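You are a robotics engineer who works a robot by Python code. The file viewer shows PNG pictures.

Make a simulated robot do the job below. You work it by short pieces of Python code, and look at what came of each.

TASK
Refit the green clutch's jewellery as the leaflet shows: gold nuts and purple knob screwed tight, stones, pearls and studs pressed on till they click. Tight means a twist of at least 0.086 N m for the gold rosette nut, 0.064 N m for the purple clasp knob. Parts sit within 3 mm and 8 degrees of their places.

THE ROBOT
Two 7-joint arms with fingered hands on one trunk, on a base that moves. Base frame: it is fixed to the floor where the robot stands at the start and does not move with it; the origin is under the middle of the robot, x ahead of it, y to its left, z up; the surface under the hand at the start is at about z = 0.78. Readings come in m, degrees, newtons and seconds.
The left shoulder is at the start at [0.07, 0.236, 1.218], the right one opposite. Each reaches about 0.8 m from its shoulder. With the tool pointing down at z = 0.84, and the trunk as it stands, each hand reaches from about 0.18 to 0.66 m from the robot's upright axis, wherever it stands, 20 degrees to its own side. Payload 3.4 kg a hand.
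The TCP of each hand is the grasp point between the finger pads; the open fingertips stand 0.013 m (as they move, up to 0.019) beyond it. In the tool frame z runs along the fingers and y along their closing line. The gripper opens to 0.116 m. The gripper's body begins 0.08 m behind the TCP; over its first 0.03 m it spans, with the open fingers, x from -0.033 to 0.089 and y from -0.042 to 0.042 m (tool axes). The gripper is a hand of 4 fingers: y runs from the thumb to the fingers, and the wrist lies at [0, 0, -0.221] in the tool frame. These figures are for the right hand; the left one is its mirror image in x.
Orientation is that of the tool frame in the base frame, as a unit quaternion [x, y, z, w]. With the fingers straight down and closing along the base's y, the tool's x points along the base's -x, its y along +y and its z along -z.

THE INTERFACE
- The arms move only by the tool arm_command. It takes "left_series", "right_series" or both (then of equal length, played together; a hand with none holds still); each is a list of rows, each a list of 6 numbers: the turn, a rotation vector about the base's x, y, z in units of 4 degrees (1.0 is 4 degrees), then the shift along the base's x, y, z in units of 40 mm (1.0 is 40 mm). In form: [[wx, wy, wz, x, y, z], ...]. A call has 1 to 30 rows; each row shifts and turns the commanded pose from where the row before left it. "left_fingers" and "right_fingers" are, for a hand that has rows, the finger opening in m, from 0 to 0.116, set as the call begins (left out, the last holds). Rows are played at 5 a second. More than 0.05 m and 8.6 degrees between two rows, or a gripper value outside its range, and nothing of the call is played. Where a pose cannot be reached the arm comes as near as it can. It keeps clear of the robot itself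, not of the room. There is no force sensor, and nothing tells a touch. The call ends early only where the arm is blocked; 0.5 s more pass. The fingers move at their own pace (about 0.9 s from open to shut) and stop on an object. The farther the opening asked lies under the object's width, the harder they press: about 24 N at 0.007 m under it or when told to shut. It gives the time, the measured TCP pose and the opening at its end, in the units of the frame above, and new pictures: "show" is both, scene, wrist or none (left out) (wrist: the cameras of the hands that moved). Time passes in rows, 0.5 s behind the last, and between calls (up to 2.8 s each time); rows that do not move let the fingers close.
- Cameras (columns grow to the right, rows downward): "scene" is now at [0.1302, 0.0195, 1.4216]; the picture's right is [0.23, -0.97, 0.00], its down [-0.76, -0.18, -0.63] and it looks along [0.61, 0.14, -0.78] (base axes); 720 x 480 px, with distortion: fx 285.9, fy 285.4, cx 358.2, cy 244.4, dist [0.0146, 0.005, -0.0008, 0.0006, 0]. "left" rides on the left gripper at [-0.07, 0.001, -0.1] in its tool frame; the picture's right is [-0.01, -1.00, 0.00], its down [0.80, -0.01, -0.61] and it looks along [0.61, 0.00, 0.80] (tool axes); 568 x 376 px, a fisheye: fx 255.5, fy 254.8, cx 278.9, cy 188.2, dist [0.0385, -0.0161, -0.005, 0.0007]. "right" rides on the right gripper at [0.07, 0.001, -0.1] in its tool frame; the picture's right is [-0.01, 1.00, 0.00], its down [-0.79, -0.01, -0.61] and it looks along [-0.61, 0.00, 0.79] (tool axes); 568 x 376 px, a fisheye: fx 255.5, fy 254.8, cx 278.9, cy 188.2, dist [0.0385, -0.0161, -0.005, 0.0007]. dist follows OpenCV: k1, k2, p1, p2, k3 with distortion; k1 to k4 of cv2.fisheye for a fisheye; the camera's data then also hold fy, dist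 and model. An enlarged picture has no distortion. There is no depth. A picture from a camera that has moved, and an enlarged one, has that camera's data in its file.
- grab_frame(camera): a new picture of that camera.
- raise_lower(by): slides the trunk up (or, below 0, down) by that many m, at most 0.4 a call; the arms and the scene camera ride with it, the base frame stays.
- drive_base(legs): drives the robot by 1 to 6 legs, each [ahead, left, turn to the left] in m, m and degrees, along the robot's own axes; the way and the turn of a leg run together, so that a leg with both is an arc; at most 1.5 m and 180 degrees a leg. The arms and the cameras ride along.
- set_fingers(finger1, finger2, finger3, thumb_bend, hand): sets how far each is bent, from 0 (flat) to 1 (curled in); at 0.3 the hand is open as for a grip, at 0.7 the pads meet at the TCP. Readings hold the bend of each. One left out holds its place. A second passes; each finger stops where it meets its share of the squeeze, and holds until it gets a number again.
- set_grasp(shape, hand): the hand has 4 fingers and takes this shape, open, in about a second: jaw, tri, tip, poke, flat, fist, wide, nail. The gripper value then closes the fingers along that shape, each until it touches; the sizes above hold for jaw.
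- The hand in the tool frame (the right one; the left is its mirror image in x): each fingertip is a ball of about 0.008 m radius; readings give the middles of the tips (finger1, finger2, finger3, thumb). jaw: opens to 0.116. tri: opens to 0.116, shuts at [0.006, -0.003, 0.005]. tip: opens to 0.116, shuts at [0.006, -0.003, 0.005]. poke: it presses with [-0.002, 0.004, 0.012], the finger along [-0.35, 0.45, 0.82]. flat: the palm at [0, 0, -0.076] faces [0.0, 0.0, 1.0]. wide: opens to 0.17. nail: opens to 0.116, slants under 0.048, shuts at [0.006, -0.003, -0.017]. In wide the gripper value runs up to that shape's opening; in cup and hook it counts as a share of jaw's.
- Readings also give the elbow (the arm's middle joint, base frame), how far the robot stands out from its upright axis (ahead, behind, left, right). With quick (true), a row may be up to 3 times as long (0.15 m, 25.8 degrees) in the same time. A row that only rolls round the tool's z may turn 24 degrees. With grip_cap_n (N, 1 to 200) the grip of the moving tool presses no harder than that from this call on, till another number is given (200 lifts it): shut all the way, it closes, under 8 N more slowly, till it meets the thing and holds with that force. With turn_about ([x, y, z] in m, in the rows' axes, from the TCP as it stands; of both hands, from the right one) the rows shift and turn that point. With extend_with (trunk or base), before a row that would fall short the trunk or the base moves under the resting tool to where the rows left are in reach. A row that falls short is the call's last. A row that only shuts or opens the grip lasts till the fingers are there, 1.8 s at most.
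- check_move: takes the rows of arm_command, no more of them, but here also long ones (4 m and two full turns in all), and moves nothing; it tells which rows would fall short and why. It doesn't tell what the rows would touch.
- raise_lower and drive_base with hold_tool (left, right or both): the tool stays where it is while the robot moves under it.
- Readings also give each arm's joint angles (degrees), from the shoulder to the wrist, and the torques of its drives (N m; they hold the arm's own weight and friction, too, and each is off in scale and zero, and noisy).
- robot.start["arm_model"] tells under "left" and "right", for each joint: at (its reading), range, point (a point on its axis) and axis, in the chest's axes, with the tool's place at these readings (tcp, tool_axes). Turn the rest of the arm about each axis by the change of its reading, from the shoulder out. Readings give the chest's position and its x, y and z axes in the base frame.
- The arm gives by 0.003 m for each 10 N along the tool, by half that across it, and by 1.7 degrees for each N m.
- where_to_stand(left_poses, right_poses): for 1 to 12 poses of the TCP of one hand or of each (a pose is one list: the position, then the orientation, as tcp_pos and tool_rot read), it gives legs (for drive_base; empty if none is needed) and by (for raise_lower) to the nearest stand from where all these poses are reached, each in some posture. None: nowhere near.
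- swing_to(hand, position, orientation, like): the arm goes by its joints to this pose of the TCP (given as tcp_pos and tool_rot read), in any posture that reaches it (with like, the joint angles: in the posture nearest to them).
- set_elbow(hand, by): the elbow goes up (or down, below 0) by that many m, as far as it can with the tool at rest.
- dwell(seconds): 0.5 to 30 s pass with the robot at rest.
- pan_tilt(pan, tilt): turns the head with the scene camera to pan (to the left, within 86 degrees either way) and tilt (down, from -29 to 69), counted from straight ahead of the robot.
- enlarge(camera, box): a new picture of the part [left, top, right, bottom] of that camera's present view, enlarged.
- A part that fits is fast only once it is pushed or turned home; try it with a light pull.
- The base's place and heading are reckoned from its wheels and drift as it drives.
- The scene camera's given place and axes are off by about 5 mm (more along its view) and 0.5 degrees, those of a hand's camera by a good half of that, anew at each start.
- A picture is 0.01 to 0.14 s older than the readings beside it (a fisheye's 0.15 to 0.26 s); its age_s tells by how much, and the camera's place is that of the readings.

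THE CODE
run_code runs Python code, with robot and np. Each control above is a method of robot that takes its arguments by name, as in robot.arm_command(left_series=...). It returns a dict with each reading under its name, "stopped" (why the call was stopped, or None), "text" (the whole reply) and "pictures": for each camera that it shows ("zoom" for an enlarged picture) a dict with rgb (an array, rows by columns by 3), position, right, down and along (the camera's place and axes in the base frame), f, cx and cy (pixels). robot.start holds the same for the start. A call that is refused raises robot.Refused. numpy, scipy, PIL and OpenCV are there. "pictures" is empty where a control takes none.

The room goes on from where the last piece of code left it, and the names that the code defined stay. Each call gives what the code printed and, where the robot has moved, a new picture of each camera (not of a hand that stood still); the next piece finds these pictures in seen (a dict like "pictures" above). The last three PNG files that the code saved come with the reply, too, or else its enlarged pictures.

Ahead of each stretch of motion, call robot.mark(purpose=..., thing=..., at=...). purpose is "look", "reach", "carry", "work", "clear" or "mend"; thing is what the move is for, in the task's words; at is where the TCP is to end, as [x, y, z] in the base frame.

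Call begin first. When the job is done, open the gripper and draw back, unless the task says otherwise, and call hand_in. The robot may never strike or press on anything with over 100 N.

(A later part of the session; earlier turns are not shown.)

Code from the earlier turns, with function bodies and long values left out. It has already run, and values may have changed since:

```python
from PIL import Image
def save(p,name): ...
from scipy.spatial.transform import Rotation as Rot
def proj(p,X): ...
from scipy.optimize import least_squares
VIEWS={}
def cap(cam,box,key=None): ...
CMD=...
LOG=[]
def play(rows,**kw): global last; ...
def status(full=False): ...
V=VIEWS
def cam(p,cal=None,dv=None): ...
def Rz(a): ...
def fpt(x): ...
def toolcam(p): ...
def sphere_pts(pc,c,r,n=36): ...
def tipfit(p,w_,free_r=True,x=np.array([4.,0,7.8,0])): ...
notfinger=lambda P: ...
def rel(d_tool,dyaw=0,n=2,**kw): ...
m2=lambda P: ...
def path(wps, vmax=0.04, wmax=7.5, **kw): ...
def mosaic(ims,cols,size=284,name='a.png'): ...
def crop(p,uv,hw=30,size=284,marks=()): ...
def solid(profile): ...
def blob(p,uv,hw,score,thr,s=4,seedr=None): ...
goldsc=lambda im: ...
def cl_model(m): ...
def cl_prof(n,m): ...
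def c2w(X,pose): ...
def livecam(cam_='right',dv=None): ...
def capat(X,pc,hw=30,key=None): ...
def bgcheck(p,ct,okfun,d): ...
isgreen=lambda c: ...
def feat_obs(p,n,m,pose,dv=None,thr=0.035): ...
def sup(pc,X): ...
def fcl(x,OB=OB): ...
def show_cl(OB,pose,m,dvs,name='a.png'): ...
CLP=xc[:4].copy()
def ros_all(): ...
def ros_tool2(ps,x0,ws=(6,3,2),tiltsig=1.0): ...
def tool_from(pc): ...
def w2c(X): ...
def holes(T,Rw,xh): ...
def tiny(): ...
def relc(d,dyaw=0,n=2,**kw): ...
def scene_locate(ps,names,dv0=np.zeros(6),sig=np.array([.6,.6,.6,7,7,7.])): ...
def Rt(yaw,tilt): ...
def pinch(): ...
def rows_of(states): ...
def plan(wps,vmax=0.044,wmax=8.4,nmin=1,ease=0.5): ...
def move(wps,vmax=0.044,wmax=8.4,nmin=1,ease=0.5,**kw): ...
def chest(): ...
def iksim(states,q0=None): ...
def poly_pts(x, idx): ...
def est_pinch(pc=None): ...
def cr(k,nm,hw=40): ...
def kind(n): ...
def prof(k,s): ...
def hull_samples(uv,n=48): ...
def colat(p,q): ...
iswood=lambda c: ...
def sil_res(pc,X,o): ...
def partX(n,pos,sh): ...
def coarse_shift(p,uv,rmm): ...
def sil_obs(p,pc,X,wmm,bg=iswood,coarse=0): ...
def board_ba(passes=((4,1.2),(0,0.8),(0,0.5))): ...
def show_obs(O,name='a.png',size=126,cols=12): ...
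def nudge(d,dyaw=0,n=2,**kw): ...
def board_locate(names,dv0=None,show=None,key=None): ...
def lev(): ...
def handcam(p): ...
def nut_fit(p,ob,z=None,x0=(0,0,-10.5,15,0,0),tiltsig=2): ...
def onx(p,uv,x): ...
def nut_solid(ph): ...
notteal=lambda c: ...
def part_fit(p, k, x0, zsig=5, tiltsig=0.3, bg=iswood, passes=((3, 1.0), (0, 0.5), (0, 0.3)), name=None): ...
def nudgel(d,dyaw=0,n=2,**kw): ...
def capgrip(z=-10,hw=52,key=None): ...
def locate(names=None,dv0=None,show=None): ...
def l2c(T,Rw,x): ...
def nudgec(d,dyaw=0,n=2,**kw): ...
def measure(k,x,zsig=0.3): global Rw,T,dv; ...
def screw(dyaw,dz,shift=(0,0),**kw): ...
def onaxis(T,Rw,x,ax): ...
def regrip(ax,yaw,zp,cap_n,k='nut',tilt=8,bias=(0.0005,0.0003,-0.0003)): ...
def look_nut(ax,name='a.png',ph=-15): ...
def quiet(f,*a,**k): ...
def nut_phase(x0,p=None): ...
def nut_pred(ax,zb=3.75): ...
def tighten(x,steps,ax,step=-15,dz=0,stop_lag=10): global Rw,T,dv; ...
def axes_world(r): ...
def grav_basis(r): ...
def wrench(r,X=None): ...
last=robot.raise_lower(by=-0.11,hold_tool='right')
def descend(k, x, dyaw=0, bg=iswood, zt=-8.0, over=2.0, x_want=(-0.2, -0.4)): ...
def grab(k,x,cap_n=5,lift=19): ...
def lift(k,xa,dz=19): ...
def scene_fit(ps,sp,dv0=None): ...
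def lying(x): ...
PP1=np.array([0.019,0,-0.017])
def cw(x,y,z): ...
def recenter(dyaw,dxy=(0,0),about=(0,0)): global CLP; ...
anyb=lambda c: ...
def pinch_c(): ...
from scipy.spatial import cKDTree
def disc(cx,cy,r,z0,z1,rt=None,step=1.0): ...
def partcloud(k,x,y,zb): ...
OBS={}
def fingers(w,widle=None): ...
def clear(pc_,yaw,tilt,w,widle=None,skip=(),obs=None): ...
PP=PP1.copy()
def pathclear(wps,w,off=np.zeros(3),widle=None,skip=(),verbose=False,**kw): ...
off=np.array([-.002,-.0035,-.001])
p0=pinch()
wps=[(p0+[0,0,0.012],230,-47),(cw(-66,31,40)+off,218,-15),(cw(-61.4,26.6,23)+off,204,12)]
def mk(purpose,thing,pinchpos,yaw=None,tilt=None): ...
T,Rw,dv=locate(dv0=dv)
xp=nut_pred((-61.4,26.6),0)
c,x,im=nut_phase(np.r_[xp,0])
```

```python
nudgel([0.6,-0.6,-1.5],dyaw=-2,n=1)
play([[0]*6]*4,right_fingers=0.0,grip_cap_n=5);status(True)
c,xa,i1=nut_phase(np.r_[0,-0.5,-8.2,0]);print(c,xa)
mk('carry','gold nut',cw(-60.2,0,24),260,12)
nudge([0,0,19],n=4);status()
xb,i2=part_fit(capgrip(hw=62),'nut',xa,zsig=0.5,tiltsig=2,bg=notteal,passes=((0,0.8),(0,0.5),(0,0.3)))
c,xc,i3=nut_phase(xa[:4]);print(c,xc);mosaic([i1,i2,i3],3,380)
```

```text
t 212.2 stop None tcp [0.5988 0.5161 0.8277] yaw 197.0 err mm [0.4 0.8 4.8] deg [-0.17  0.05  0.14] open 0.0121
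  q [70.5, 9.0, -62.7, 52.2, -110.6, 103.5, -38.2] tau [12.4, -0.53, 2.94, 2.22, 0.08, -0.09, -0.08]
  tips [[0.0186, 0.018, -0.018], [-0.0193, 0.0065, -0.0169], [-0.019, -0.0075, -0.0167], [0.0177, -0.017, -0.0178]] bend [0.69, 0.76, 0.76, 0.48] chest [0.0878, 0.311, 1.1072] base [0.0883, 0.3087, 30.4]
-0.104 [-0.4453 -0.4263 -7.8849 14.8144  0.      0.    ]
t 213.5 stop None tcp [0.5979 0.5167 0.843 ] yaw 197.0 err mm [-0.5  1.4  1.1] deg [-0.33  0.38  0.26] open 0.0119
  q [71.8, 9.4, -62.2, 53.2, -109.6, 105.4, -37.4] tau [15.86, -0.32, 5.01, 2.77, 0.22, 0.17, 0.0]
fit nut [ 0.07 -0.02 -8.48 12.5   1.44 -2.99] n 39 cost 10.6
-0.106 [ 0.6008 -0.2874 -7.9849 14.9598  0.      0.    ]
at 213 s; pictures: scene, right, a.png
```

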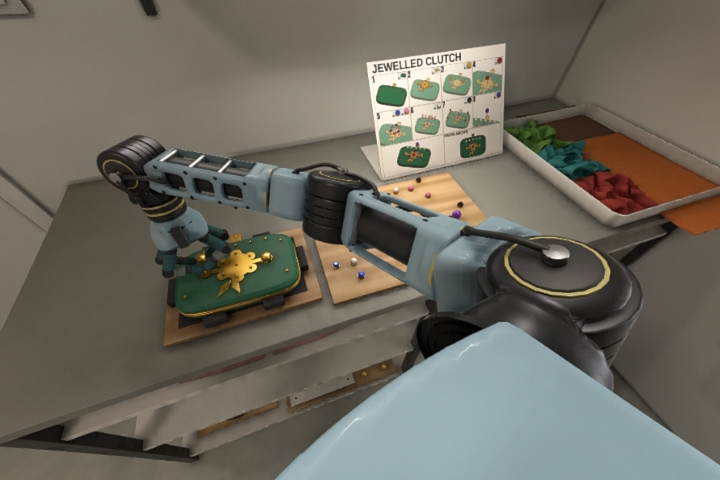

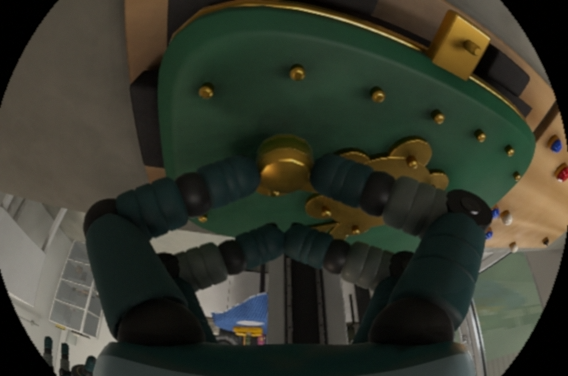

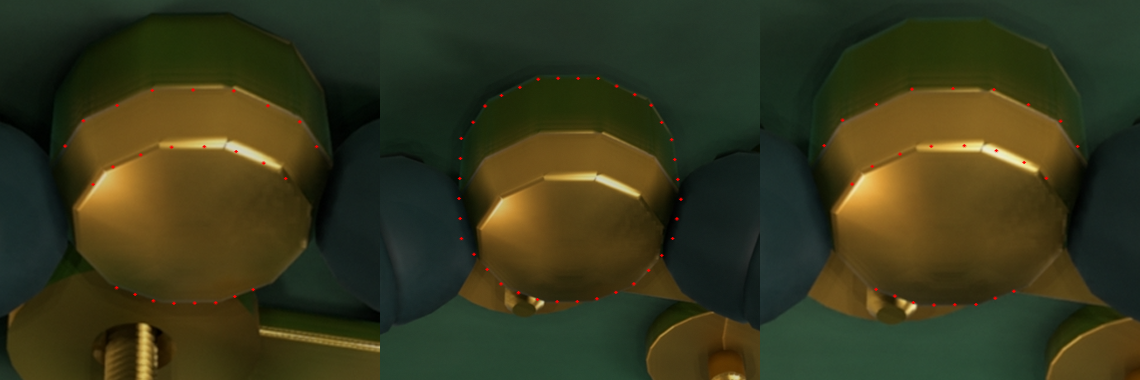

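```python
del OBS['nut2']
T,Rw,dv=locate(dv0=dv);pc_=pinch_c();print(pc_)
off=pinch()-(T+Rw@PP)
wps=[(cw(-60.7,13,27)+off,255,12),(cw(-60.2,0,25.5)+off,320,12)]
print(pathclear(wps,19,off,widle=0,ease=0.3));q=iksim(plan(wps,ease=.3)[0]);print(q[::4].round(1),q[-1].round(1))
print([j['range'] for j in robot.start['arm_model']['right']['joints']] if 'joints' in robot.start['arm_model']['right'] else robot.start['arm_model']['right'])
```

```text
locate ['P0', 'P1', 'P2', 'P3', 'P4', 'FL', 'FR', 'NL'] dv [ 0.32  0.41  0.37  2.31  2.38 -2.36] sd [0.03 0.03 0.05] cost 22.3 pinch-cmd [ 2.2  4.9 -2.6] rot [-0.02  0.65  0.62]
[-61.6757  26.6074  21.3905]
(17, (7.9, 'SL', 8))
[[  72.1    9.   -63.1   52.8 -109.8  105.4  -42.5    0. ]
 [  73.9    9.1  -67.4   54.6 -110.   107.4  -67.6    0. ]
 [  75.5   10.6  -72.5   59.4 -111.2  107.   -96.6    0. ]
 [  76.9   13.1  -76.8   66.  -112.6  103.8 -124.2    0. ]
 [  77.7   15.7  -79.5   71.5 -113.4   99.6 -146.2    0. ]] [  77.7   15.7  -79.5   71.5 -113.4   99.6 -146.2    0. ]
{'at': [77.44, 17.42, -64.7, 85.35, -104.62, 109.85, 152.65], 'range': [[-66.0, 170.0], [-23.0, 147.0], [-147.0, 147.0], [2.0, 144.0], [-164.0, 164.0], [-115.0, 115.0], [-172.0, 172.0]], 'point': [[0.0667, -0.1704, 0.0001], [0.0667, -0.2373, 0.0], [0.1431, -0.2618, -0.0168], [0.3318, -0.2944, -0.0458], [0.3994, -0.2238, -0.0192], [0.4882, -0.0514, 0.0514], [0.4885, -0.0514, -0.0036]], 'axis': [[0.0, -1.0, -0.001], [-0.2148, 0.001, -0.9767], [0.9319, -0.2991, -0.2052], [0.0693, -0.4086, 0.9101], [0.4305, 0.8352, 0.3423], [-0.8883, 0.4593, -0.0036], [0.0045, 0.001, -1.0]], 'slides': [False, False, False, False, False, False, False], 'tcp': [0.4892, -0.0512, -0.17], 'tool_axes': [[-1.0, -0.0001, -0.0045], [-0.0001, 1.0, 0.001], [0.0045, 0.001, -1.0]]}
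at 213 s; pictures: 844_zoom.png, 845_zoom.png, 846_zoom.png
```

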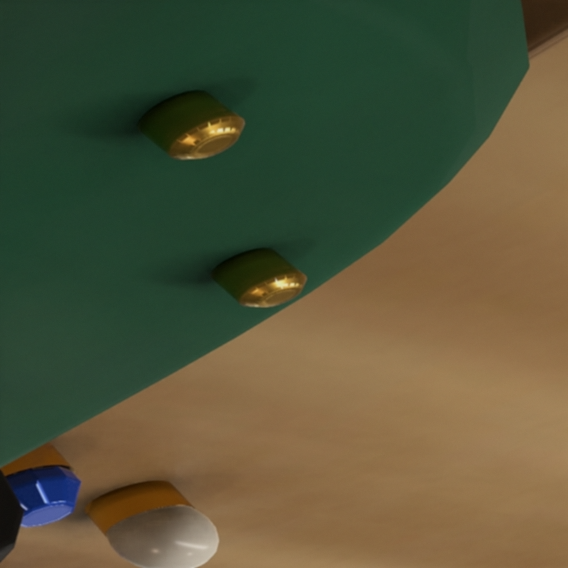

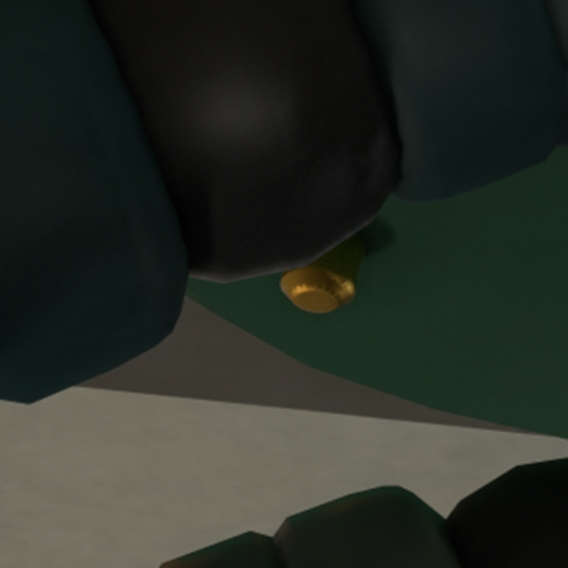

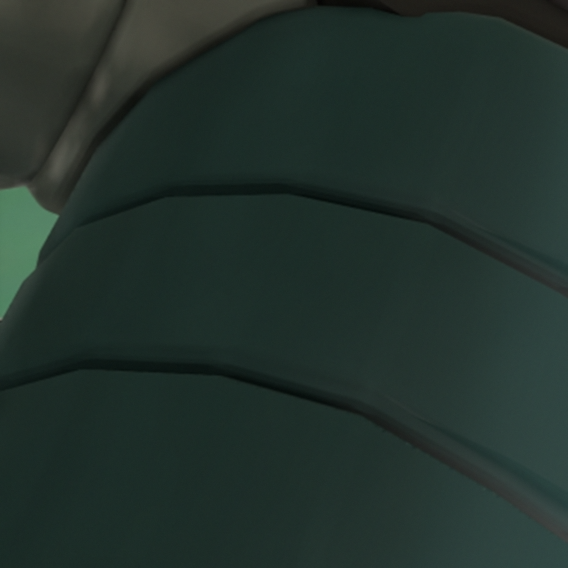

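```python
wps=[(cw(-60.9,15,27)+off,255,12),(cw(-60.2,0,23.5)+off,335,12)]
mk('carry','gold nut',cw(-60.2,0,15),335,12)
move(wps,ease=0.3);status()
x,c,im=measure('nut',xb,zsig=0.3);c2,xc,i3=nut_phase(xc[:4]);print(c2,xc,l2c(T,Rw,xc),pinch_c());mosaic([im,i3],2,380);save(capgrip(hw=70),'b.png')
```

```text
t 217.8 stop None tcp [0.614  0.5101 0.8472] yaw 335.0 err mm [0.9 0.8 3.2] deg [-0.5  -0.35  0.22] open 0.0002
  q [79.9, 17.8, -83.1, 74.9, -112.0, 95.7, -159.0] tau [15.01, -0.07, 5.52, 0.89, -0.16, 0.05, -0.12]
locate ['P1', 'P3', 'P4', 'FL', 'NL'] dv [-0.47 -0.03  0.11 -0.21  2.27 -2.44] sd [0.07 0.04 0.2 ] cost 29.1 pinch-cmd [ 1.2  3.8 -0. ] rot [-0.88 -0.43  0.44]
fit nut [-0.69 -0.1  -8.41 12.67 -0.46  0.56] n 19 cost 8.1
base in clutch frame [-58.83  -0.32  17.68]
-0.045 [ 1.8694 -1.8945 -7.9971  4.5711  0.      0.    ] [-61.6224  -1.7424  18.0391] [-59.1977  -1.0375  26.0803]
at 218 s; pictures: scene, right, a.png, b.png
```

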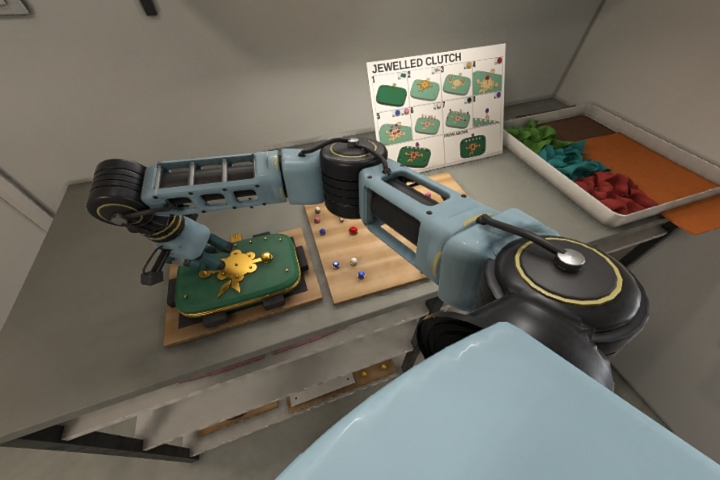

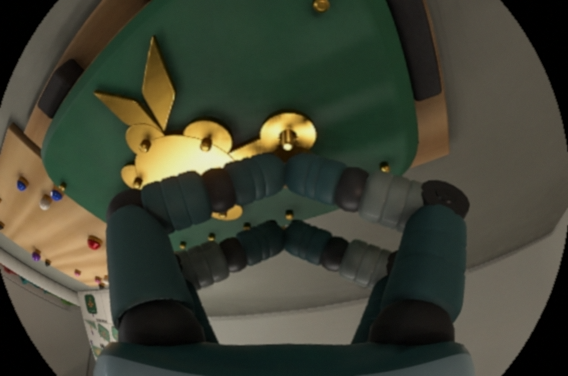

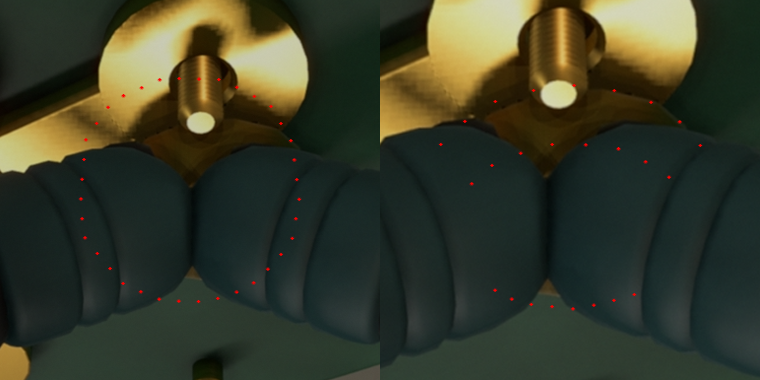

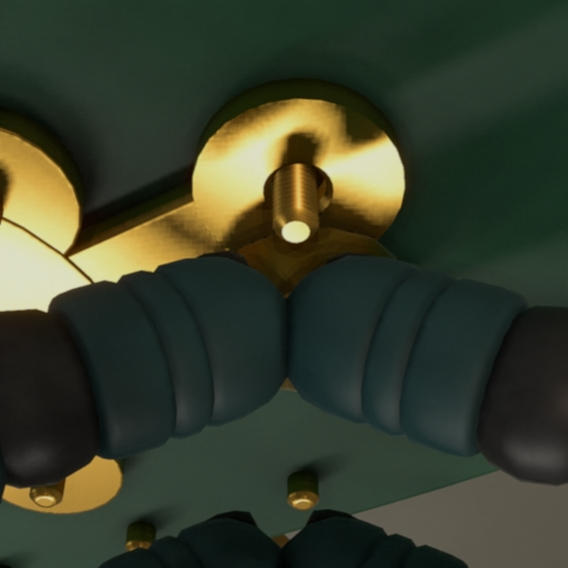

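```python
for i,(c_,r) in enumerate(LOG):
    t=np.array(r['right_fingertips'])*1000
    if r['time']>40: print(i,r['time'],'yaw %.0f tilt %.0f'%(c_['yaw'],c_.get('tilt',0)),'z %.1f'%(c_['pos'][2]*1000),'op %.1f'%(r['right_opening']*1000),'gap1 %.1f z1 %.1f %.1f'%(t[0,1]-t[3,1]-16,t[0,2],t[3,2]),'gap2 %.1f z2 %.1f %.1f'%(t[1,1]-t[2,1]-16,t[1,2],t[2,2]))
ps=livecam('scene');p=capat(cw(-60,10,5),ps,hw=45);save(p,'a.png')
print(last['text'])
```

```text
aw 248 tilt 2 z 785.2 op 31.9 gap1 33.1 z1 -17.7 -18.5 gap2 31.2 z2 -17.4 -18.0
30 66.3 yaw 248 tilt 2 z 780.7 op 31.9 gap1 33.1 z1 -17.7 -18.5 gap2 31.2 z2 -17.4 -18.0
31 66.9 yaw 248 tilt 2 z 778.2 op 31.9 gap1 33.1 z1 -17.7 -18.5 gap2 31.2 z2 -17.4 -18.0
32 67.7 yaw 248 tilt 2 z 778.2 op 16.8 gap1 18.0 z1 -18.1 -18.3 gap2 13.3 z2 -17.6 -17.8
33 68.8 yaw 248 tilt 2 z 778.2 op 13.3 gap1 17.4 z1 -19.0 -19.3 gap2 -2.7 z2 -18.8 -19.1
34 69.9 yaw 248 tilt 2 z 794.2 op 12.5 gap1 17.1 z1 -18.2 -19.2 gap2 -2.7 z2 -18.8 -19.1
35 71.8 yaw 290 tilt 2 z 851.7 op 12.5 gap1 17.1 z1 -18.2 -19.2 gap2 -2.7 z2 -18.8 -19.1
36 74.9 yaw 333 tilt 2 z 856.3 op 12.4 gap1 17.1 z1 -18.2 -19.2 gap2 -2.7 z2 -18.8 -19.1
37 76.3 yaw 333 tilt 2 z 838.3 op 12.4 gap1 17.1 z1 -18.2 -19.2 gap2 -2.7 z2 -18.8 -19.1
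38 77.2 yaw 333 tilt 2 z 833.8 op 12.4 gap1 17.1 z1 -18.2 -19.2 gap2 -2.7 z2 -18.8 -19.1
39 78.0 yaw 333 tilt 2 z 831.8 op 11.1 gap1 15.5 z1 -18.4 -19.2 gap2 -2.7 z2 -18.8 -19.1
40 81.0 yaw 243 tilt 2 z 830.8 op 11.1 gap1 15.6 z1 -19.1 -19.0 gap2 -2.5 z2 -17.1 -18.2
41 84.1 yaw 153 tilt 2 z 830.3 op 11.2 gap1 15.6 z1 -19.1 -19.0 gap2 -2.5 z2 -17.1 -18.2
42 88.5 yaw 12 tilt 2 z 832.4 op 11.1 gap1 15.6 z1 -19.1 -19.0 gap2 -2.5 z2 -17.1 -18.2
43 89.7 yaw 12 tilt 9 z 832.4 op 30.7 gap1 30.7 z1 -16.5 -16.6 gap2 29.2 z2 -18.0 -17.8
44 95.1 yaw 190 tilt 9 z 837.0 op 31.4 gap1 32.1 z1 -18.3 -17.1 gap2 29.2 z2 -18.0 -17.8
45 98.9 yaw 318 tilt 8 z 831.7 op 31.4 gap1 32.1 z1 -18.3 -17.1 gap2 29.2 z2 -18.0 -17.8
46 100.8 yaw 318 tilt 8 z 830.9 op 11.9 gap1 15.8 z1 -18.4 -17.9 gap2 -4.2 z2 -19.1 -19.0
47 104.7 yaw 190 tilt 8 z 830.7 op 11.3 gap1 14.3 z1 -19.9 -17.9 gap2 -4.2 z2 -19.1 -19.0
48 109.6 yaw 25 tilt 8 z 830.3 op 10.7 gap1 15.0 z1 -18.2 -17.9 gap2 -4.6 z2 -18.6 -17.5
49 110.6 yaw 25 tilt 8 z 830.3 op 32.8 gap1 35.0 z1 -16.9 -16.6 gap2 28.8 z2 -17.7 -17.5
50 115.5 yaw 190 tilt 8 z 836.8 op 30.8 gap1 30.5 z1 -18.1 -17.3 gap2 29.4 z2 -17.8 -17.5
51 119.8 yaw 331 tilt 8 z 830.2 op 30.8 gap1 30.5 z1 -18.1 -17.3 gap2 29.4 z2 -17.8 -17.5
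52 121.7 yaw 331 tilt 8 z 830.2 op 12.5 gap1 17.1 z1 -18.4 -17.8 gap2 -3.9 z2 -19.2 -18.5
53 128.3 yaw 106 tilt 8 z 830.0 op 9.9 gap1 15.7 z1 -18.8 -17.8 gap2 -4.8 z2 -18.7 -18.0
54 130.0 yaw 61 tilt 8 z 830.0 op 9.9 gap1 15.7 z1 -18.8 -17.8 gap2 -4.8 z2 -18.7 -18.0
55 131.8 yaw 9 tilt 8 z 830.0 op 9.3 gap1 13.7 z1 -18.2 -17.9 gap2 -4.8 z2 -18.7 -18.0
56 133.0 yaw 9 tilt 8 z 830.0 op 31.2 gap1 32.3 z1 -16.6 -16.8 gap2 30.1 z2 -16.9 -16.8
57 138.2 yaw 190 tilt 8 z 836.5 op 30.8 gap1 31.2 z1 -16.9 -16.8 gap2 31.7 z2 -16.7 -16.8
58 142.1 yaw 314 tilt 8 z 828.6 op 30.8 gap1 31.2 z1 -16.9 -16.8 gap2 31.7 z2 -16.7 -16.8
59 143.8 yaw 314 tilt 8 z 828.6 op 11.3 gap1 16.5 z1 -17.2 -18.7 gap2 -4.7 z2 -17.9 -17.8
60 144.7 yaw 299 tilt 8 z 828.6 op 10.7 gap1 15.0 z1 -17.2 -19.3 gap2 -5.6 z2 -19.0 -18.5
61 146.0 yaw 274 tilt 8 z 828.6 op 10.7 gap1 15.0 z1 -17.2 -19.3 gap2 -5.6 z2 -19.0 -18.5
62 147.7 yaw 229 tilt 8 z 828.6 op 10.6 gap1 14.4 z1 -19.0 -18.1 gap2 -4.9 z2 -19.0 -18.7
63 149.0 yaw 209 tilt 8 z 829.6 op 10.2 gap1 14.4 z1 -19.0 -18.1 gap2 -4.9 z2 -19.0 -18.7
64 150.3 yaw 189 tilt 8 z 829.6 op 10.1 gap1 15.0 z1 -17.8 -18.1 gap2 -4.9 z2 -19.0 -18.7
65 151.5 yaw 169 tilt 8 z 829.6 op 9.8 gap1 15.0 z1 -17.8 -18.1 gap2 -4.9 z2 -19.0 -18.7
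66 152.6 yaw 149 tilt 8 z 829.6 op 9.8 gap1 13.5 z1 -17.8 -17.5 gap2 -4.9 z2 -19.0 -18.7
67 153.6 yaw 129 tilt 8 z 829.6 op 9.9 gap1 13.5 z1 -17.8 -17.5 gap2 -4.9 z2 -19.0 -18.7
68 154.7 yaw 109 tilt 8 z 829.6 op 9.9 gap1 13.5 z1 -17.8 -17.5 gap2 -4.9 z2 -19.0 -18.7
69 155.8 yaw 88 tilt 8 z 829.1 op 10.6 gap1 13.6 z1 -18.5 -17.5 gap2 -4.9 z2 -19.0 -18.7
70 157.1 yaw 67 tilt 8 z 829.1 op 10.6 gap1 13.6 z1 -18.5 -17.5 gap2 -4.9 z2 -19.0 -18.7
71 158.4 yaw 67 tilt 8 z 829.1 op 29.5 gap1 29.3 z1 -16.1 -16.6 gap2 29.9 z2 -17.5 -17.5
72 160.6 yaw 126 tilt 8 z 830.7 op 29.8 gap1 29.3 z1 -16.1 -16.6 gap2 29.9 z2 -17.5 -17.5
73 162.9 yaw 126 tilt 16 z 830.7 op 10.9 gap1 14.1 z1 -18.7 -17.6 gap2 -5.6 z2 -19.7 -19.8
74 163.9 yaw 111 tilt 16 z 830.7 op 10.6 gap1 12.5 z1 -20.0 -19.5 gap2 -5.6 z2 -19.7 -19.8
75 164.7 yaw 96 tilt 16 z 830.7 op 10.5 gap1 12.5 z1 -20.0 -19.5 gap2 -5.6 z2 -19.7 -19.8
76 165.7 yaw 81 tilt 16 z 830.7 op 10.1 gap1 11.1 z1 -20.0 -19.6 gap2 -5.6 z2 -19.7 -19.8
77 166.8 yaw 66 tilt 16 z 829.7 op 10.1 gap1 11.1 z1 -20.0 -19.6 gap2 -5.6 z2 -19.7 -19.8
78 167.9 yaw 51 tilt 16 z 829.7 op 10.2 gap1 12.6 z1 -20.0 -20.5 gap2 -5.6 z2 -19.7 -19.8
79 168.7 yaw 39 tilt 16 z 829.7 op 10.0 gap1 11.4 z1 -20.4 -20.5 gap2 -5.6 z2 -19.7 -19.8
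80 169.8 yaw 39 tilt 16 z 832.9 op 31.9 gap1 32.5 z1 -18.0 -16.6 gap2 27.5 z2 -18.4 -18.2
81 171.3 yaw 52 tilt 16 z 872.4 op 32.0 gap1 31.0 z1 -18.0 -17.1 gap2 30.9 z2 -18.4 -17.9
82 179.0 yaw 215 tilt 10 z 800.7 op 32.0 gap1 31.0 z1 -18.0 -17.1 gap2 31.7 z2 -18.1 -17.9
83 180.8 yaw 204 tilt 2 z 788.2 op 32.0 gap1 31.0 z1 -18.0 -17.1 gap2 31.7 z2 -18.1 -17.9
84 181.4 yaw 204 tilt 2 z 780.3 op 31.8 gap1 31.0 z1 -18.0 -17.1 gap2 31.7 z2 -18.1 -17.9
85 182.2 yaw 204 tilt 2 z 776.3 op 32.1 gap1 31.6 z1 -18.0 -18.4 gap2 31.7 z2 -18.1 -17.9
86 183.8 yaw 204 tilt 2 z 776.3 op 12.5 gap1 19.4 z1 -18.5 -18.1 gap2 -3.5 z2 -16.5 -17.7
87 184.8 yaw 204 tilt 2 z 795.3 op 12.1 gap1 18.5 z1 -17.5 -18.1 gap2 -2.9 z2 -17.3 -17.6
88 190.5 yaw 335 tilt 2 z 843.1 op 0.0 gap1 -3.3 z1 -18.9 -18.6 gap2 -3.5 z2 -15.8 -15.8
89 195.6 yaw 184 tilt 2 z 846.1 op 32.6 gap1 32.7 z1 -17.2 -17.4 gap2 33.7 z2 -16.8 -16.8
90 196.7 yaw 184 tilt -5 z 830.5 op 32.6 gap1 32.7 z1 -17.2 -17.4 gap2 33.7 z2 -16.8 -16.8
91 197.4 yaw 184 tilt -5 z 824.2 op 32.6 gap1 32.7 z1 -17.2 -17.4 gap2 33.7 z2 -16.8 -16.8
92 199.5 yaw 184 tilt -5 z 824.2 op 4.1 gap1 -4.5 z1 -17.5 -17.7 gap2 17.3 z2 -18.1 -17.9
93 200.6 yaw 184 tilt -5 z 842.2 op 4.1 gap1 -4.5 z1 -17.5 -17.7 gap2 17.3 z2 -18.1 -17.9
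94 203.8 yaw 230 tilt -5 z 860.5 op 4.1 gap1 -4.5 z1 -17.5 -17.7 gap2 17.3 z2 -18.1 -17.9
95 205.1 yaw 230 tilt -54 z 846.0 op 4.1 gap1 -4.5 z1 -17.5 -17.7 gap2 17.3 z2 -18.1 -17.9
96 205.6 yaw 230 tilt -54 z 843.8 op 4.1 gap1 -4.5 z1 -17.5 -17.7 gap2 17.3 z2 -18.1 -17.9
97 206.7 yaw 230 tilt -54 z 843.8 op 30.7 gap1 30.0 z1 -17.1 -16.8 gap2 32.1 z2 -17.4 -18.5
98 209.2 yaw 204 tilt -54 z 839.9 op 30.7 gap1 30.0 z1 -17.1 -16.8 gap2 32.1 z2 -17.4 -18.5
99 210.2 yaw 199 tilt 12 z 824.4 op 30.9 gap1 31.5 z1 -17.6 -18.0 gap2 32.1 z2 -17.4 -18.5
100 210.8 yaw 197 tilt 12 z 822.9 op 31.5 gap1 31.5 z1 -17.6 -18.0 gap2 32.1 z2 -17.4 -18.5
101 212.2 yaw 197 tilt 12 z 822.9 op 12.1 gap1 19.0 z1 -18.0 -17.8 gap2 -2.0 z2 -16.9 -16.7
102 213.5 yaw 197 tilt 12 z 841.9 op 11.9 gap1 17.8 z1 -18.6 -17.8 gap2 -3.2 z2 -17.7 -17.6
103 217.8 yaw 335 tilt 12 z 844.0 op 0.2 gap1 -3.1 z1 -17.1 -17.5 gap2 -3.4 z2 -16.5 -15.4
time: 217.8
left_tcp_pos: [0.2629, 0.7371, 0.9523]
left_tool_rot: [-0.263, 0.965, -0.002, 0.0]
left_opening: 0.1157
left_shape: jaw
left_bend: [0.3, 0.3, 0.3, 0.3]
left_fingertips: [[-0.0189, 0.0671, 0.005], [0.0198, 0.0654, 0.0051], [0.0192, -0.0662, 0.0052], [-0.0185, -0.066, 0.0054]]
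left_joint angles: [48.4, 66.3, -30.3, 127.8, 89.8, -115.5, 143.1]
left_joint torques: [8.46, 3.99, 5.16, 0.76, 0.01, -0.02, 0.01]
left_elbow: [-0.0058, 0.8146, 1.0449]
right_tcp_pos: [0.614, 0.5101, 0.8472]
right_tool_rot: [0.213, 0.971, -0.026, 0.106]
right_opening: 0.0002
right_shape: nail
right_bend: [0.75, 0.76, 0.76, 0.55]
right_fingertips: [[0.0193, 0.0069, -0.0171], [-0.0186, 0.006, -0.0165], [-0.0189, -0.0066, -0.0154], [0.0185, -0.006, -0.0175]]
right_joint angles: [79.9, 17.8, -83.1, 74.9, -112.0, 95.7, -159.0]
right_joint torques: [15.01, -0.07, 5.52, 0.89, -0.16, 0.05, -0.12]
right_elbow: [0.5245, 0.227, 1.0658]
right joints allow a turn about the tool's z of: [350.0, -10.0]
trunk travel left (down, up): [-0.614, 0.326]
robot x, y, heading: [0.0883, 0.3087, 30.4]
stands out: [0.619, 0.263, 0.557, 0.36]
chest position: [0.0893, 0.3097, 1.1069]
chest axes: [[0.8613, 0.5081, -0.0028], [-0.5081, 0.8613, -0.0009], [0.0019, 0.0022, 1.0]]
head pan, tilt: [-46.0, 50.9]
at 218 s; pictures: a.png
```

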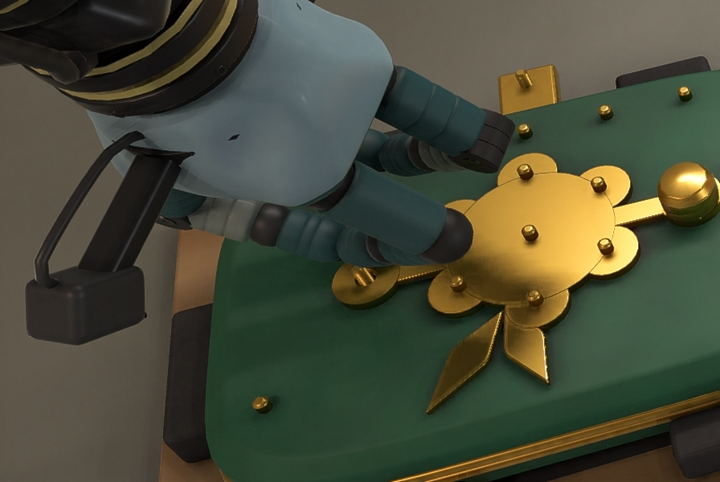

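```python
print(list(VIEWS.keys()));print(V is VIEWS)
import os
fs=sorted([f for f in os.listdir('.') if f.endswith('.png')]);print(len(fs),fs[:10],fs[-10:])
```

```text
['C1', 'B1', 'B2', 'r0a', 'r0b', 'r0c', 'r1a', 'r1b', 'r1c', 'r2a', 'r2b', 'r3a', 'r3b', 'r3c', 'f3', 'r4', 'r5', 'r6', 'r7', 'r8', 'r9', 'r10', 'r11', 'r12', 'r13', 'r13b', 'r13c', 'r14', 'c14a', 'c14b', 'c14c', 'cs14', 'r15', 'c15a', 'c15b', 'c15c', 'cs15', 'z15P0', 'z15P1', 'z15P2', 'z15P3', 'z15P4', 'z15FL', 'z15FR', 'z15SL', 'z15SR', 'r15w', 'r16w', 'r17w', 'r18w', 's18', 'r20', 'n1a', 'n1b', 'b4', 'b3', 'kn', 'n1c', 'n1d', 'n1e', 'n1f', 'n1g', 'n1h', 'sn1', 'sn2', 'n1i', 'sn3', 'n1j', 'sn4', 'ro1', 'lost1', 'ly1', 'ly2', 'ly3', 'ly4', 'ly5']
True
4 ['a.png', 'b.png', 'c.png', 't.png'] ['a.png', 'b.png', 'c.png', 't.png']
at 218 s; pictures: none, as the robot has not moved
```

```python
ims=[]
for k in ['n1c','n1d','n1e','n1f','n1g','n1h','n1i','n1j']:
    p=VIEWS[k];pt=toolcam(p);u=proj(pt,PP1+[0,0,0.002])[0];s=p['f']/np.linalg.norm(PP1-pt['position'])*0.022
    print(k,p['tcp'],round(p['f']),np.round(u))
    mk_=proj(pt,PP1+np.array([[0,0,0],[0,0.01,0],[0,-0.01,0]]))
    ims.append(crop(p,u,s,380,marks=mk_))
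mosaic(ims,4,380)
p=cap('right',[225,105,345,225]);save(p,'b.png')
```

```text
n1c [ 0.5596 -0.1328  0.8087] 1359 [318. 466.]
n1d [ 0.5593 -0.1325  0.8094] 1361 [295. 461.]
n1e [0.6196 0.3959 0.8827] 913 [277. 489.]
n1f [ 0.5601 -0.1351  0.8032] 1232 [283. 437.]
n1g [0.6208 0.3927 0.8595] 820 [278. 377.]
n1h [0.5823 0.3999 0.8379] 964 [283. 334.]
n1i [0.582  0.3981 0.8384] 964 [283. 334.]
n1j [0.5816 0.3996 0.8395] 964 [283. 334.]
at 218 s; pictures: a.png, b.png
```

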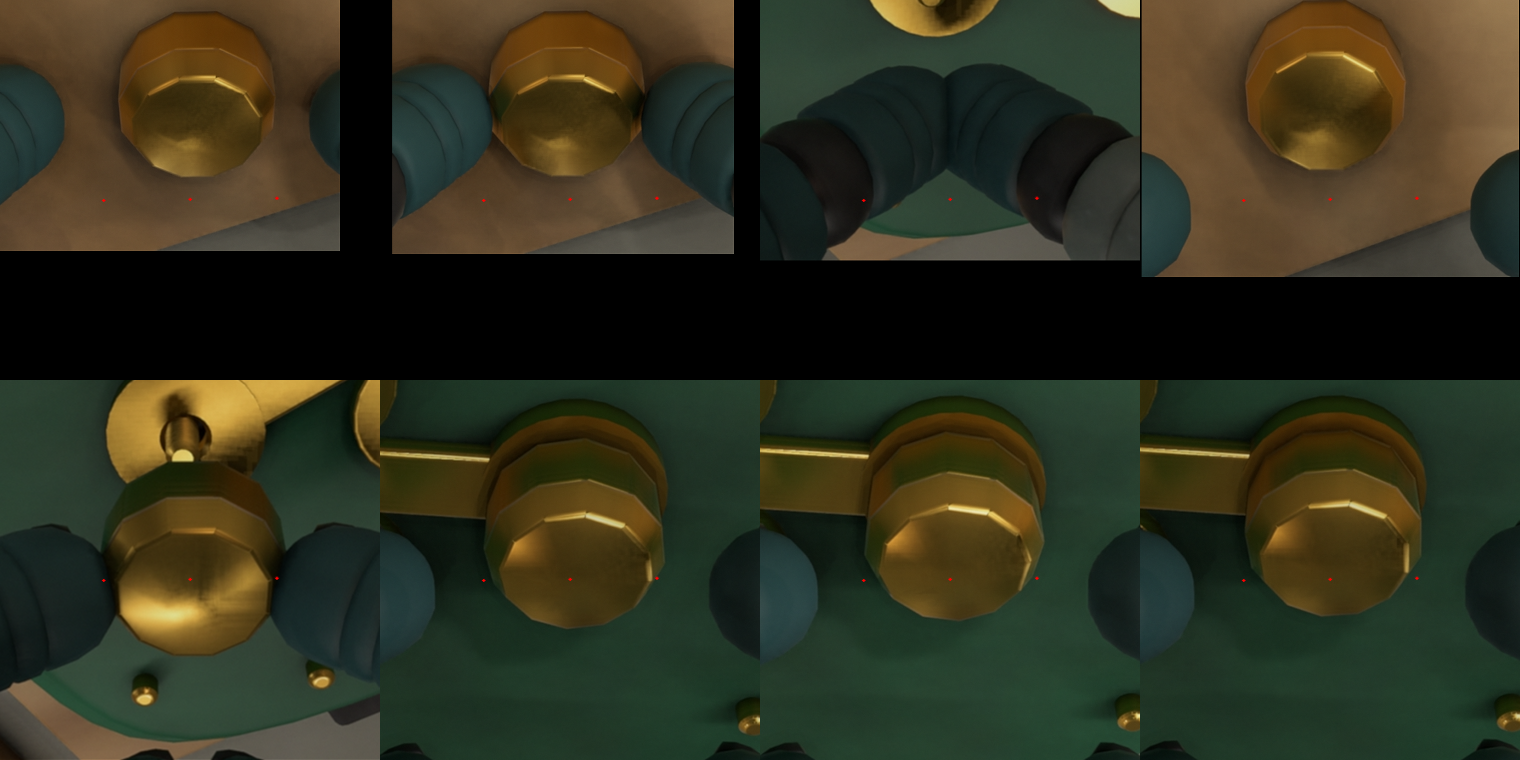

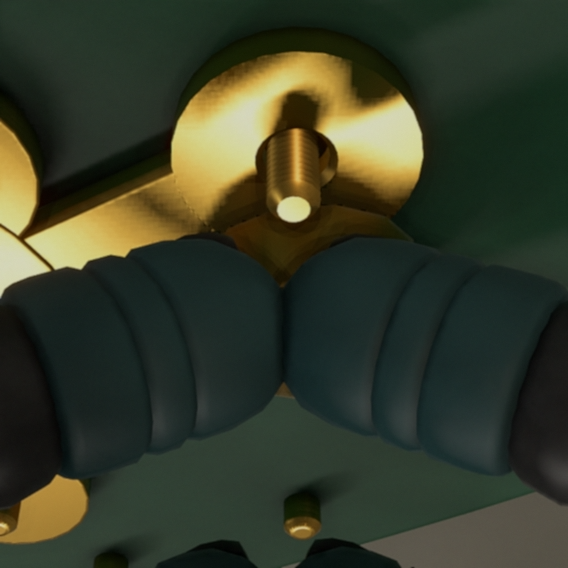

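```python
mk('mend','gold nut',pinch())
play([[0]*6]*1,right_fingers=0.032);status()
p=cap('right',[225,105,345,225],'n2lost');save(p,'a.png')
```

```text
t 218.8 stop None tcp [0.614  0.5101 0.8471] yaw 335.0 err mm [0.9 0.8 3.1] deg [-0.39 -0.37  0.23] open 0.0313
  q [79.9, 17.8, -83.1, 74.9, -112.0, 95.8, -158.9] tau [15.33, -0.96, 5.6, 1.24, -0.18, 0.04, -0.09]
at 219 s; pictures: scene, right, a.png
```

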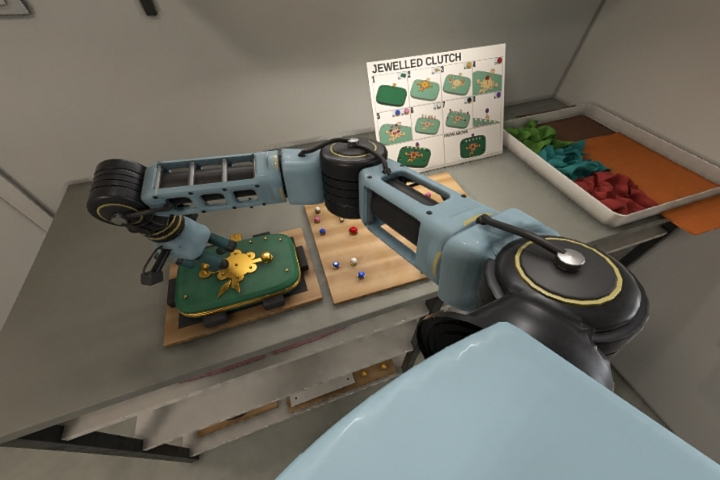

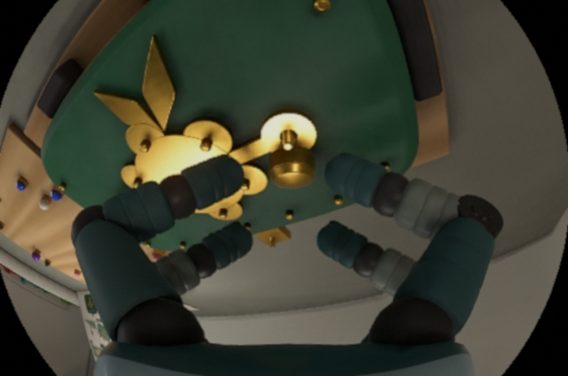

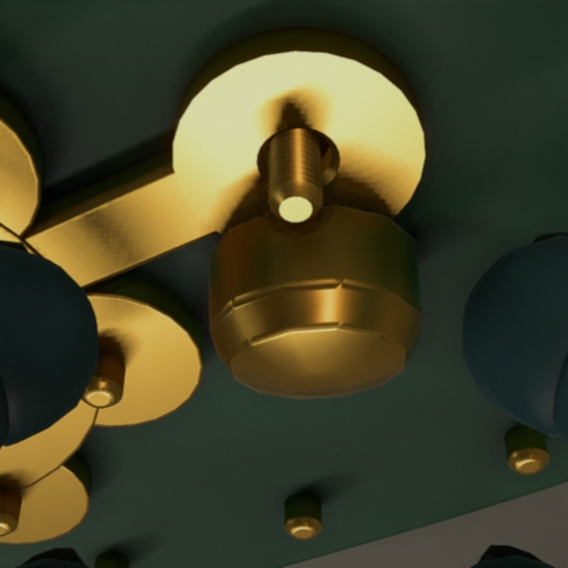

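```python
T,Rw,dv=locate(dv0=dv);print(pinch_c())
p=VIEWS['n2lost'];pc=cam(p,None,dv)
# manual points: top face rim, upper cylinder edge, base edge
top=[(230,362),(243,346),(281,331),(335,325),(383,332),(405,350),(405,369),(381,388),(336,397),(285,396),(245,383)]
mid=[(210,322),(233,297),(281,284),(342,280),(395,295),(420,318)]
def nutpts(x,r,h):
    a=np.radians(np.linspace(0,360,720));rr=r*np.cos(np.radians(15))/np.cos(np.radians((np.degrees(a)-x[5])%30-15))
    P=np.c_[rr*np.cos(a),rr*np.sin(a),h+0*a]@Rot.from_rotvec([x[3],x[4],0],degrees=True).as_matrix().T+x[:3]
    return c2w(P*1e-3,CLP)
base=[(217,236),(345,207),(390,216),(415,240)]
def f(x):
    out=[]
    for pts,r,h in((top,8.9,12),(mid,11.02,8.35),(base,11.02,0)):
        out+=list(cKDTree(proj(pc,nutpts(x,r,h))).query(pts)[0])
    return np.r_[out,(x[2]-2)*3]
s=min([least_squares(f,[-55,14,2,-10,3,ph]) for ph in(0,10,20)],key=lambda s:s.cost);print(s.x.round(1),s.cost);NX=s.x
res=[]
for yaw in range(200,346,15):
    best=None
    for x in range(-88,-44,3):
        for y in range(22,44,2):
            own=min(cKDTree(OBS[n]).query([x,y,2])[0] for n in('FL','P0','P1'))-11
            own=min(own,np.hypot(x+60.3,y-.8)-23.1,np.hypot(x+27,y-16)-22.4)
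            if own<2:continue
            c=min(min(clear([x,y,8.3],yaw,2,w,wi))[0] for w,wi in((30,30),(18,15),(18,0)))
            if best is None or c>best[0]:best=(c,x,y,round(own,1))
    print(yaw,best)
tiny()
```

```text
locate ['P0', 'P1', 'P4', 'NL', 'NR'] dv [-0.52 -0.07  0.26 -0.12  2.15 -2.55] sd [0.07 0.03 0.1 ] cost 14.5 pinch-cmd [ 1.3  3.7 -0.3] rot [-0.93 -0.46  0.47]
[-59.0178  -0.9711  25.8393]
[-55.3  13.9   3.1 -15.4   6.9  -7.8] 36.51191793866552
200 (-2.2, -70, 24, np.float64(2.0))
215 (-2.5, -79, 22, np.float64(5.2))
230 (-2.5, -85, 22, np.float64(9.5))
245 (-2.5, -82, 22, np.float64(7.2))
260 (-2.1, -79, 38, 3.6)
275 (-0.1, -82, 34, 2.7)
290 (-0.6, -79, 42, 2.9)
305 (-0.6, -76, 40, 6.1)
320 (-0.8, -61, 26, np.float64(2.1))
335 (0.2, -61, 42, 2.0)
at 219 s; pictures: t.png
```

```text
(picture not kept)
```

```python
ALL=np.concatenate(list(OBS.values()));ALLT=cKDTree(ALL);ALL2=cKDTree(ALL[:,:2])
def clr_fast(pcs,yaw,tilt,ws,tree=None):
    tree=tree or ALLT;out=np.full(len(pcs),99.)
    for w,wi in ws:
        P,Rr,I=fingers(w,wi);X=(P-PP1*1000)@(Rz(-CLP[3])@Rt(yaw,tilt)).T
        d=tree.query((X[None]+pcs[:,None]).reshape(-1,3),distance_upper_bound=20)[0].reshape(len(pcs),-1)-Rr;out=np.minimum(out,d.min(1))
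    return out
Gd=np.array([[x,y,8.3] for x in range(-96,-40,2) for y in range(-45,46,2)]);own=ALL2.query(Gd[:,:2])[0]-11;Gd=Gd[own>1.5]
for yaw in range(20,346,15):
    o=[]
    for tl in(2,5,8):
        c=clr_fast(Gd,yaw,tl,((29,29),(18,15),(18,0)))
        m=Gd[:,1]>0;i=np.argmax(np.where(m,c,-99));j=np.argmax(np.where(~m,c,-99));o.append('t%d far %.1f %s near %.1f %s'%(tl,c[i],Gd[i,:2].astype(int),c[j],Gd[j,:2].astype(int)))
    print(yaw,' | '.join(o))
```

```text
20 t2 far 10.1 [-94  27] near 3.7 [-96 -27] | t5 far 10.7 [-94  27] near 4.2 [-90 -29] | t8 far 11.0 [-90  29] near 4.2 [-90 -29]
35 t2 far 8.9 [-96  21] near 0.8 [-80 -45] | t5 far 9.1 [-94  21] near 1.1 [-78 -45] | t8 far 9.8 [-94  21] near 1.2 [-76 -45]
50 t2 far 6.5 [-92  15] near 5.9 [-76 -45] | t5 far 7.1 [-96  11] near 5.9 [-76 -45] | t8 far 7.6 [-96  11] near 5.9 [-76 -45]
65 t2 far 8.2 [-96   1] near 10.3 [-96  -3] | t5 far 8.2 [-96   1] near 10.3 [-96  -3] | t8 far 8.1 [-96   1] near 10.3 [-96  -3]
80 t2 far 6.3 [-84  17] near 5.5 [-96  -1] | t5 far 6.1 [-84  15] near 5.3 [-96  -1] | t8 far 5.9 [-84  15] near 5.0 [-96  -1]
95 t2 far 6.0 [-80  45] near 7.4 [-80 -45] | t5 far 5.8 [-80  45] near 7.2 [-80 -45] | t8 far 5.6 [-86   1] near 6.9 [-80 -45]
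110 t2 far 6.5 [-96   1] near 11.5 [-80 -39] | t5 far 6.3 [-96   1] near 11.3 [-80 -39] | t8 far 6.0 [-96   1] near 11.2 [-80 -39]
125 t2 far 8.7 [-96   1] near 99.0 [-82 -35] | t5 far 9.6 [-96   1] near 99.0 [-82 -35] | t8 far 10.6 [-96   1] near 99.0 [-82 -35]
140 t2 far 4.8 [-76  45] near 99.0 [-84 -31] | t5 far 5.0 [-76  45] near 99.0 [-84 -31] | t8 far 4.6 [-76  45] near 99.0 [-84 -31]
155 t2 far 0.3 [-90  29] near 99.0 [-88 -29] | t5 far 0.3 [-90  29] near 99.0 [-88 -29] | t8 far 0.4 [-78  45] near 99.0 [-88 -29]
170 t2 far 4.0 [-96  27] near 99.0 [-92 -27] | t5 far 4.2 [-96  27] near 99.0 [-92 -27] | t8 far 4.6 [-90  29] near 99.0 [-92 -27]
185 t2 far 3.3 [-96  19] near 8.5 [-96 -27] | t5 far 3.4 [-96  21] near 8.3 [-96 -27] | t8 far 4.8 [-96  21] near 8.1 [-96 -27]
200 t2 far 1.5 [-96  11] near 3.9 [-90 -29] | t5 far 2.7 [-96  11] near 3.8 [-90 -29] | t8 far 3.0 [-96  13] near 3.6 [-90 -29]
215 t2 far 0.3 [-84   9] near 2.1 [-62 -45] | t5 far 1.1 [-88   7] near 1.8 [-62 -45] | t8 far 2.3 [-88   9] near 1.7 [-76 -45]
230 t2 far 0.0 [-86   1] near 4.1 [-80 -45] | t5 far 1.4 [-88   1] near 4.8 [-78 -45] | t8 far 2.2 [-90   1] near 5.6 [-76 -45]
245 t2 far -2.4 [-80  17] near 1.3 [-96 -21] | t5 far -0.5 [-78  21] near 2.1 [-96 -19] | t8 far 1.5 [-84   9] near 2.9 [-96 -17]
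260 t2 far -2.0 [-78  37] near 1.0 [-80 -45] | t5 far -0.2 [-80  39] near 1.6 [-80 -43] | t8 far 1.7 [-84   7] near 2.2 [-80 -41]
275 t2 far 0.4 [-84  33] near 0.5 [-82 -35] | t5 far 1.7 [-84  33] near 2.0 [-82 -35] | t8 far 3.1 [-82  33] near 3.7 [-82 -35]
290 t2 far -0.1 [-80  41] near 0.3 [-76 -45] | t5 far 0.6 [-80  39] near 1.8 [-76 -45] | t8 far 1.5 [-86   3] near 2.9 [-76 -45]
305 t2 far 0.9 [-96  17] near -2.5 [-64 -45] | t5 far 2.2 [-96  17] near -0.5 [-64 -45] | t8 far 3.6 [-96  17] near 1.5 [-84 -11]
320 t2 far 1.5 [-96   9] near 0.2 [-88  -1] | t5 far 2.3 [-96   7] near 1.3 [-88  -1] | t8 far 2.9 [-96   5] near 2.3 [-90  -1]
335 t2 far 1.0 [-76  45] near 0.3 [-84  -9] | t5 far 1.8 [-74  45] near 1.2 [-82 -11] | t8 far 1.7 [-74  45] near 2.3 [-88  -9]
at 219 s; pictures: none, as the robot has not moved
```

```python
p0=livecam();pt=toolcam(p0);tips=np.array(last['right_fingertips']);ims=[];NV=[]
for i in range(4):
    u=proj(pt,tips[i])[0];hw=36 if i in(0,3) else 30
    p=cap('right',[u[0]-hw,u[1]-hw,u[0]+hw,u[1]+hw]);NV.append(p)
    im=np.clip((p['rgb']/255.)**0.55*255*1.15,0,255).astype(np.uint8);q=dict(p,rgb=im);ptz=toolcam(p)
    c=proj(ptz,tips[i])[0];print(i,tips[i],c,p['rgb'].shape,p['f'])
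    ims.append(im)
Image.fromarray(np.concatenate([np.concatenate([ims[3],ims[0]],1),np.concatenate([ims[2],ims[1]],1)],0)).save('a.png')
ps=livecam('scene');p=capat(pinch()+[0,0,0.005],ps,hw=30);Image.fromarray(np.clip((p['rgb']/255.)**0.6*255*1.1,0,255).astype(np.uint8)).save('b.png')
```

```text
0 [ 0.0191  0.0248 -0.017 ] [267.612 292.864] (568, 568, 3) 1828.4
1 [-0.0192  0.0239 -0.0165] [271.1419 267.8668] (568, 568, 3) 2118.9
2 [-0.0189 -0.0239 -0.0164] [293.1609 274.9338] (568, 568, 3) 2118.9
3 [ 0.0177 -0.0243 -0.0186] [293.3928 289.6076] (568, 568, 3) 1880.0
at 219 s; pictures: a.png, b.png
```

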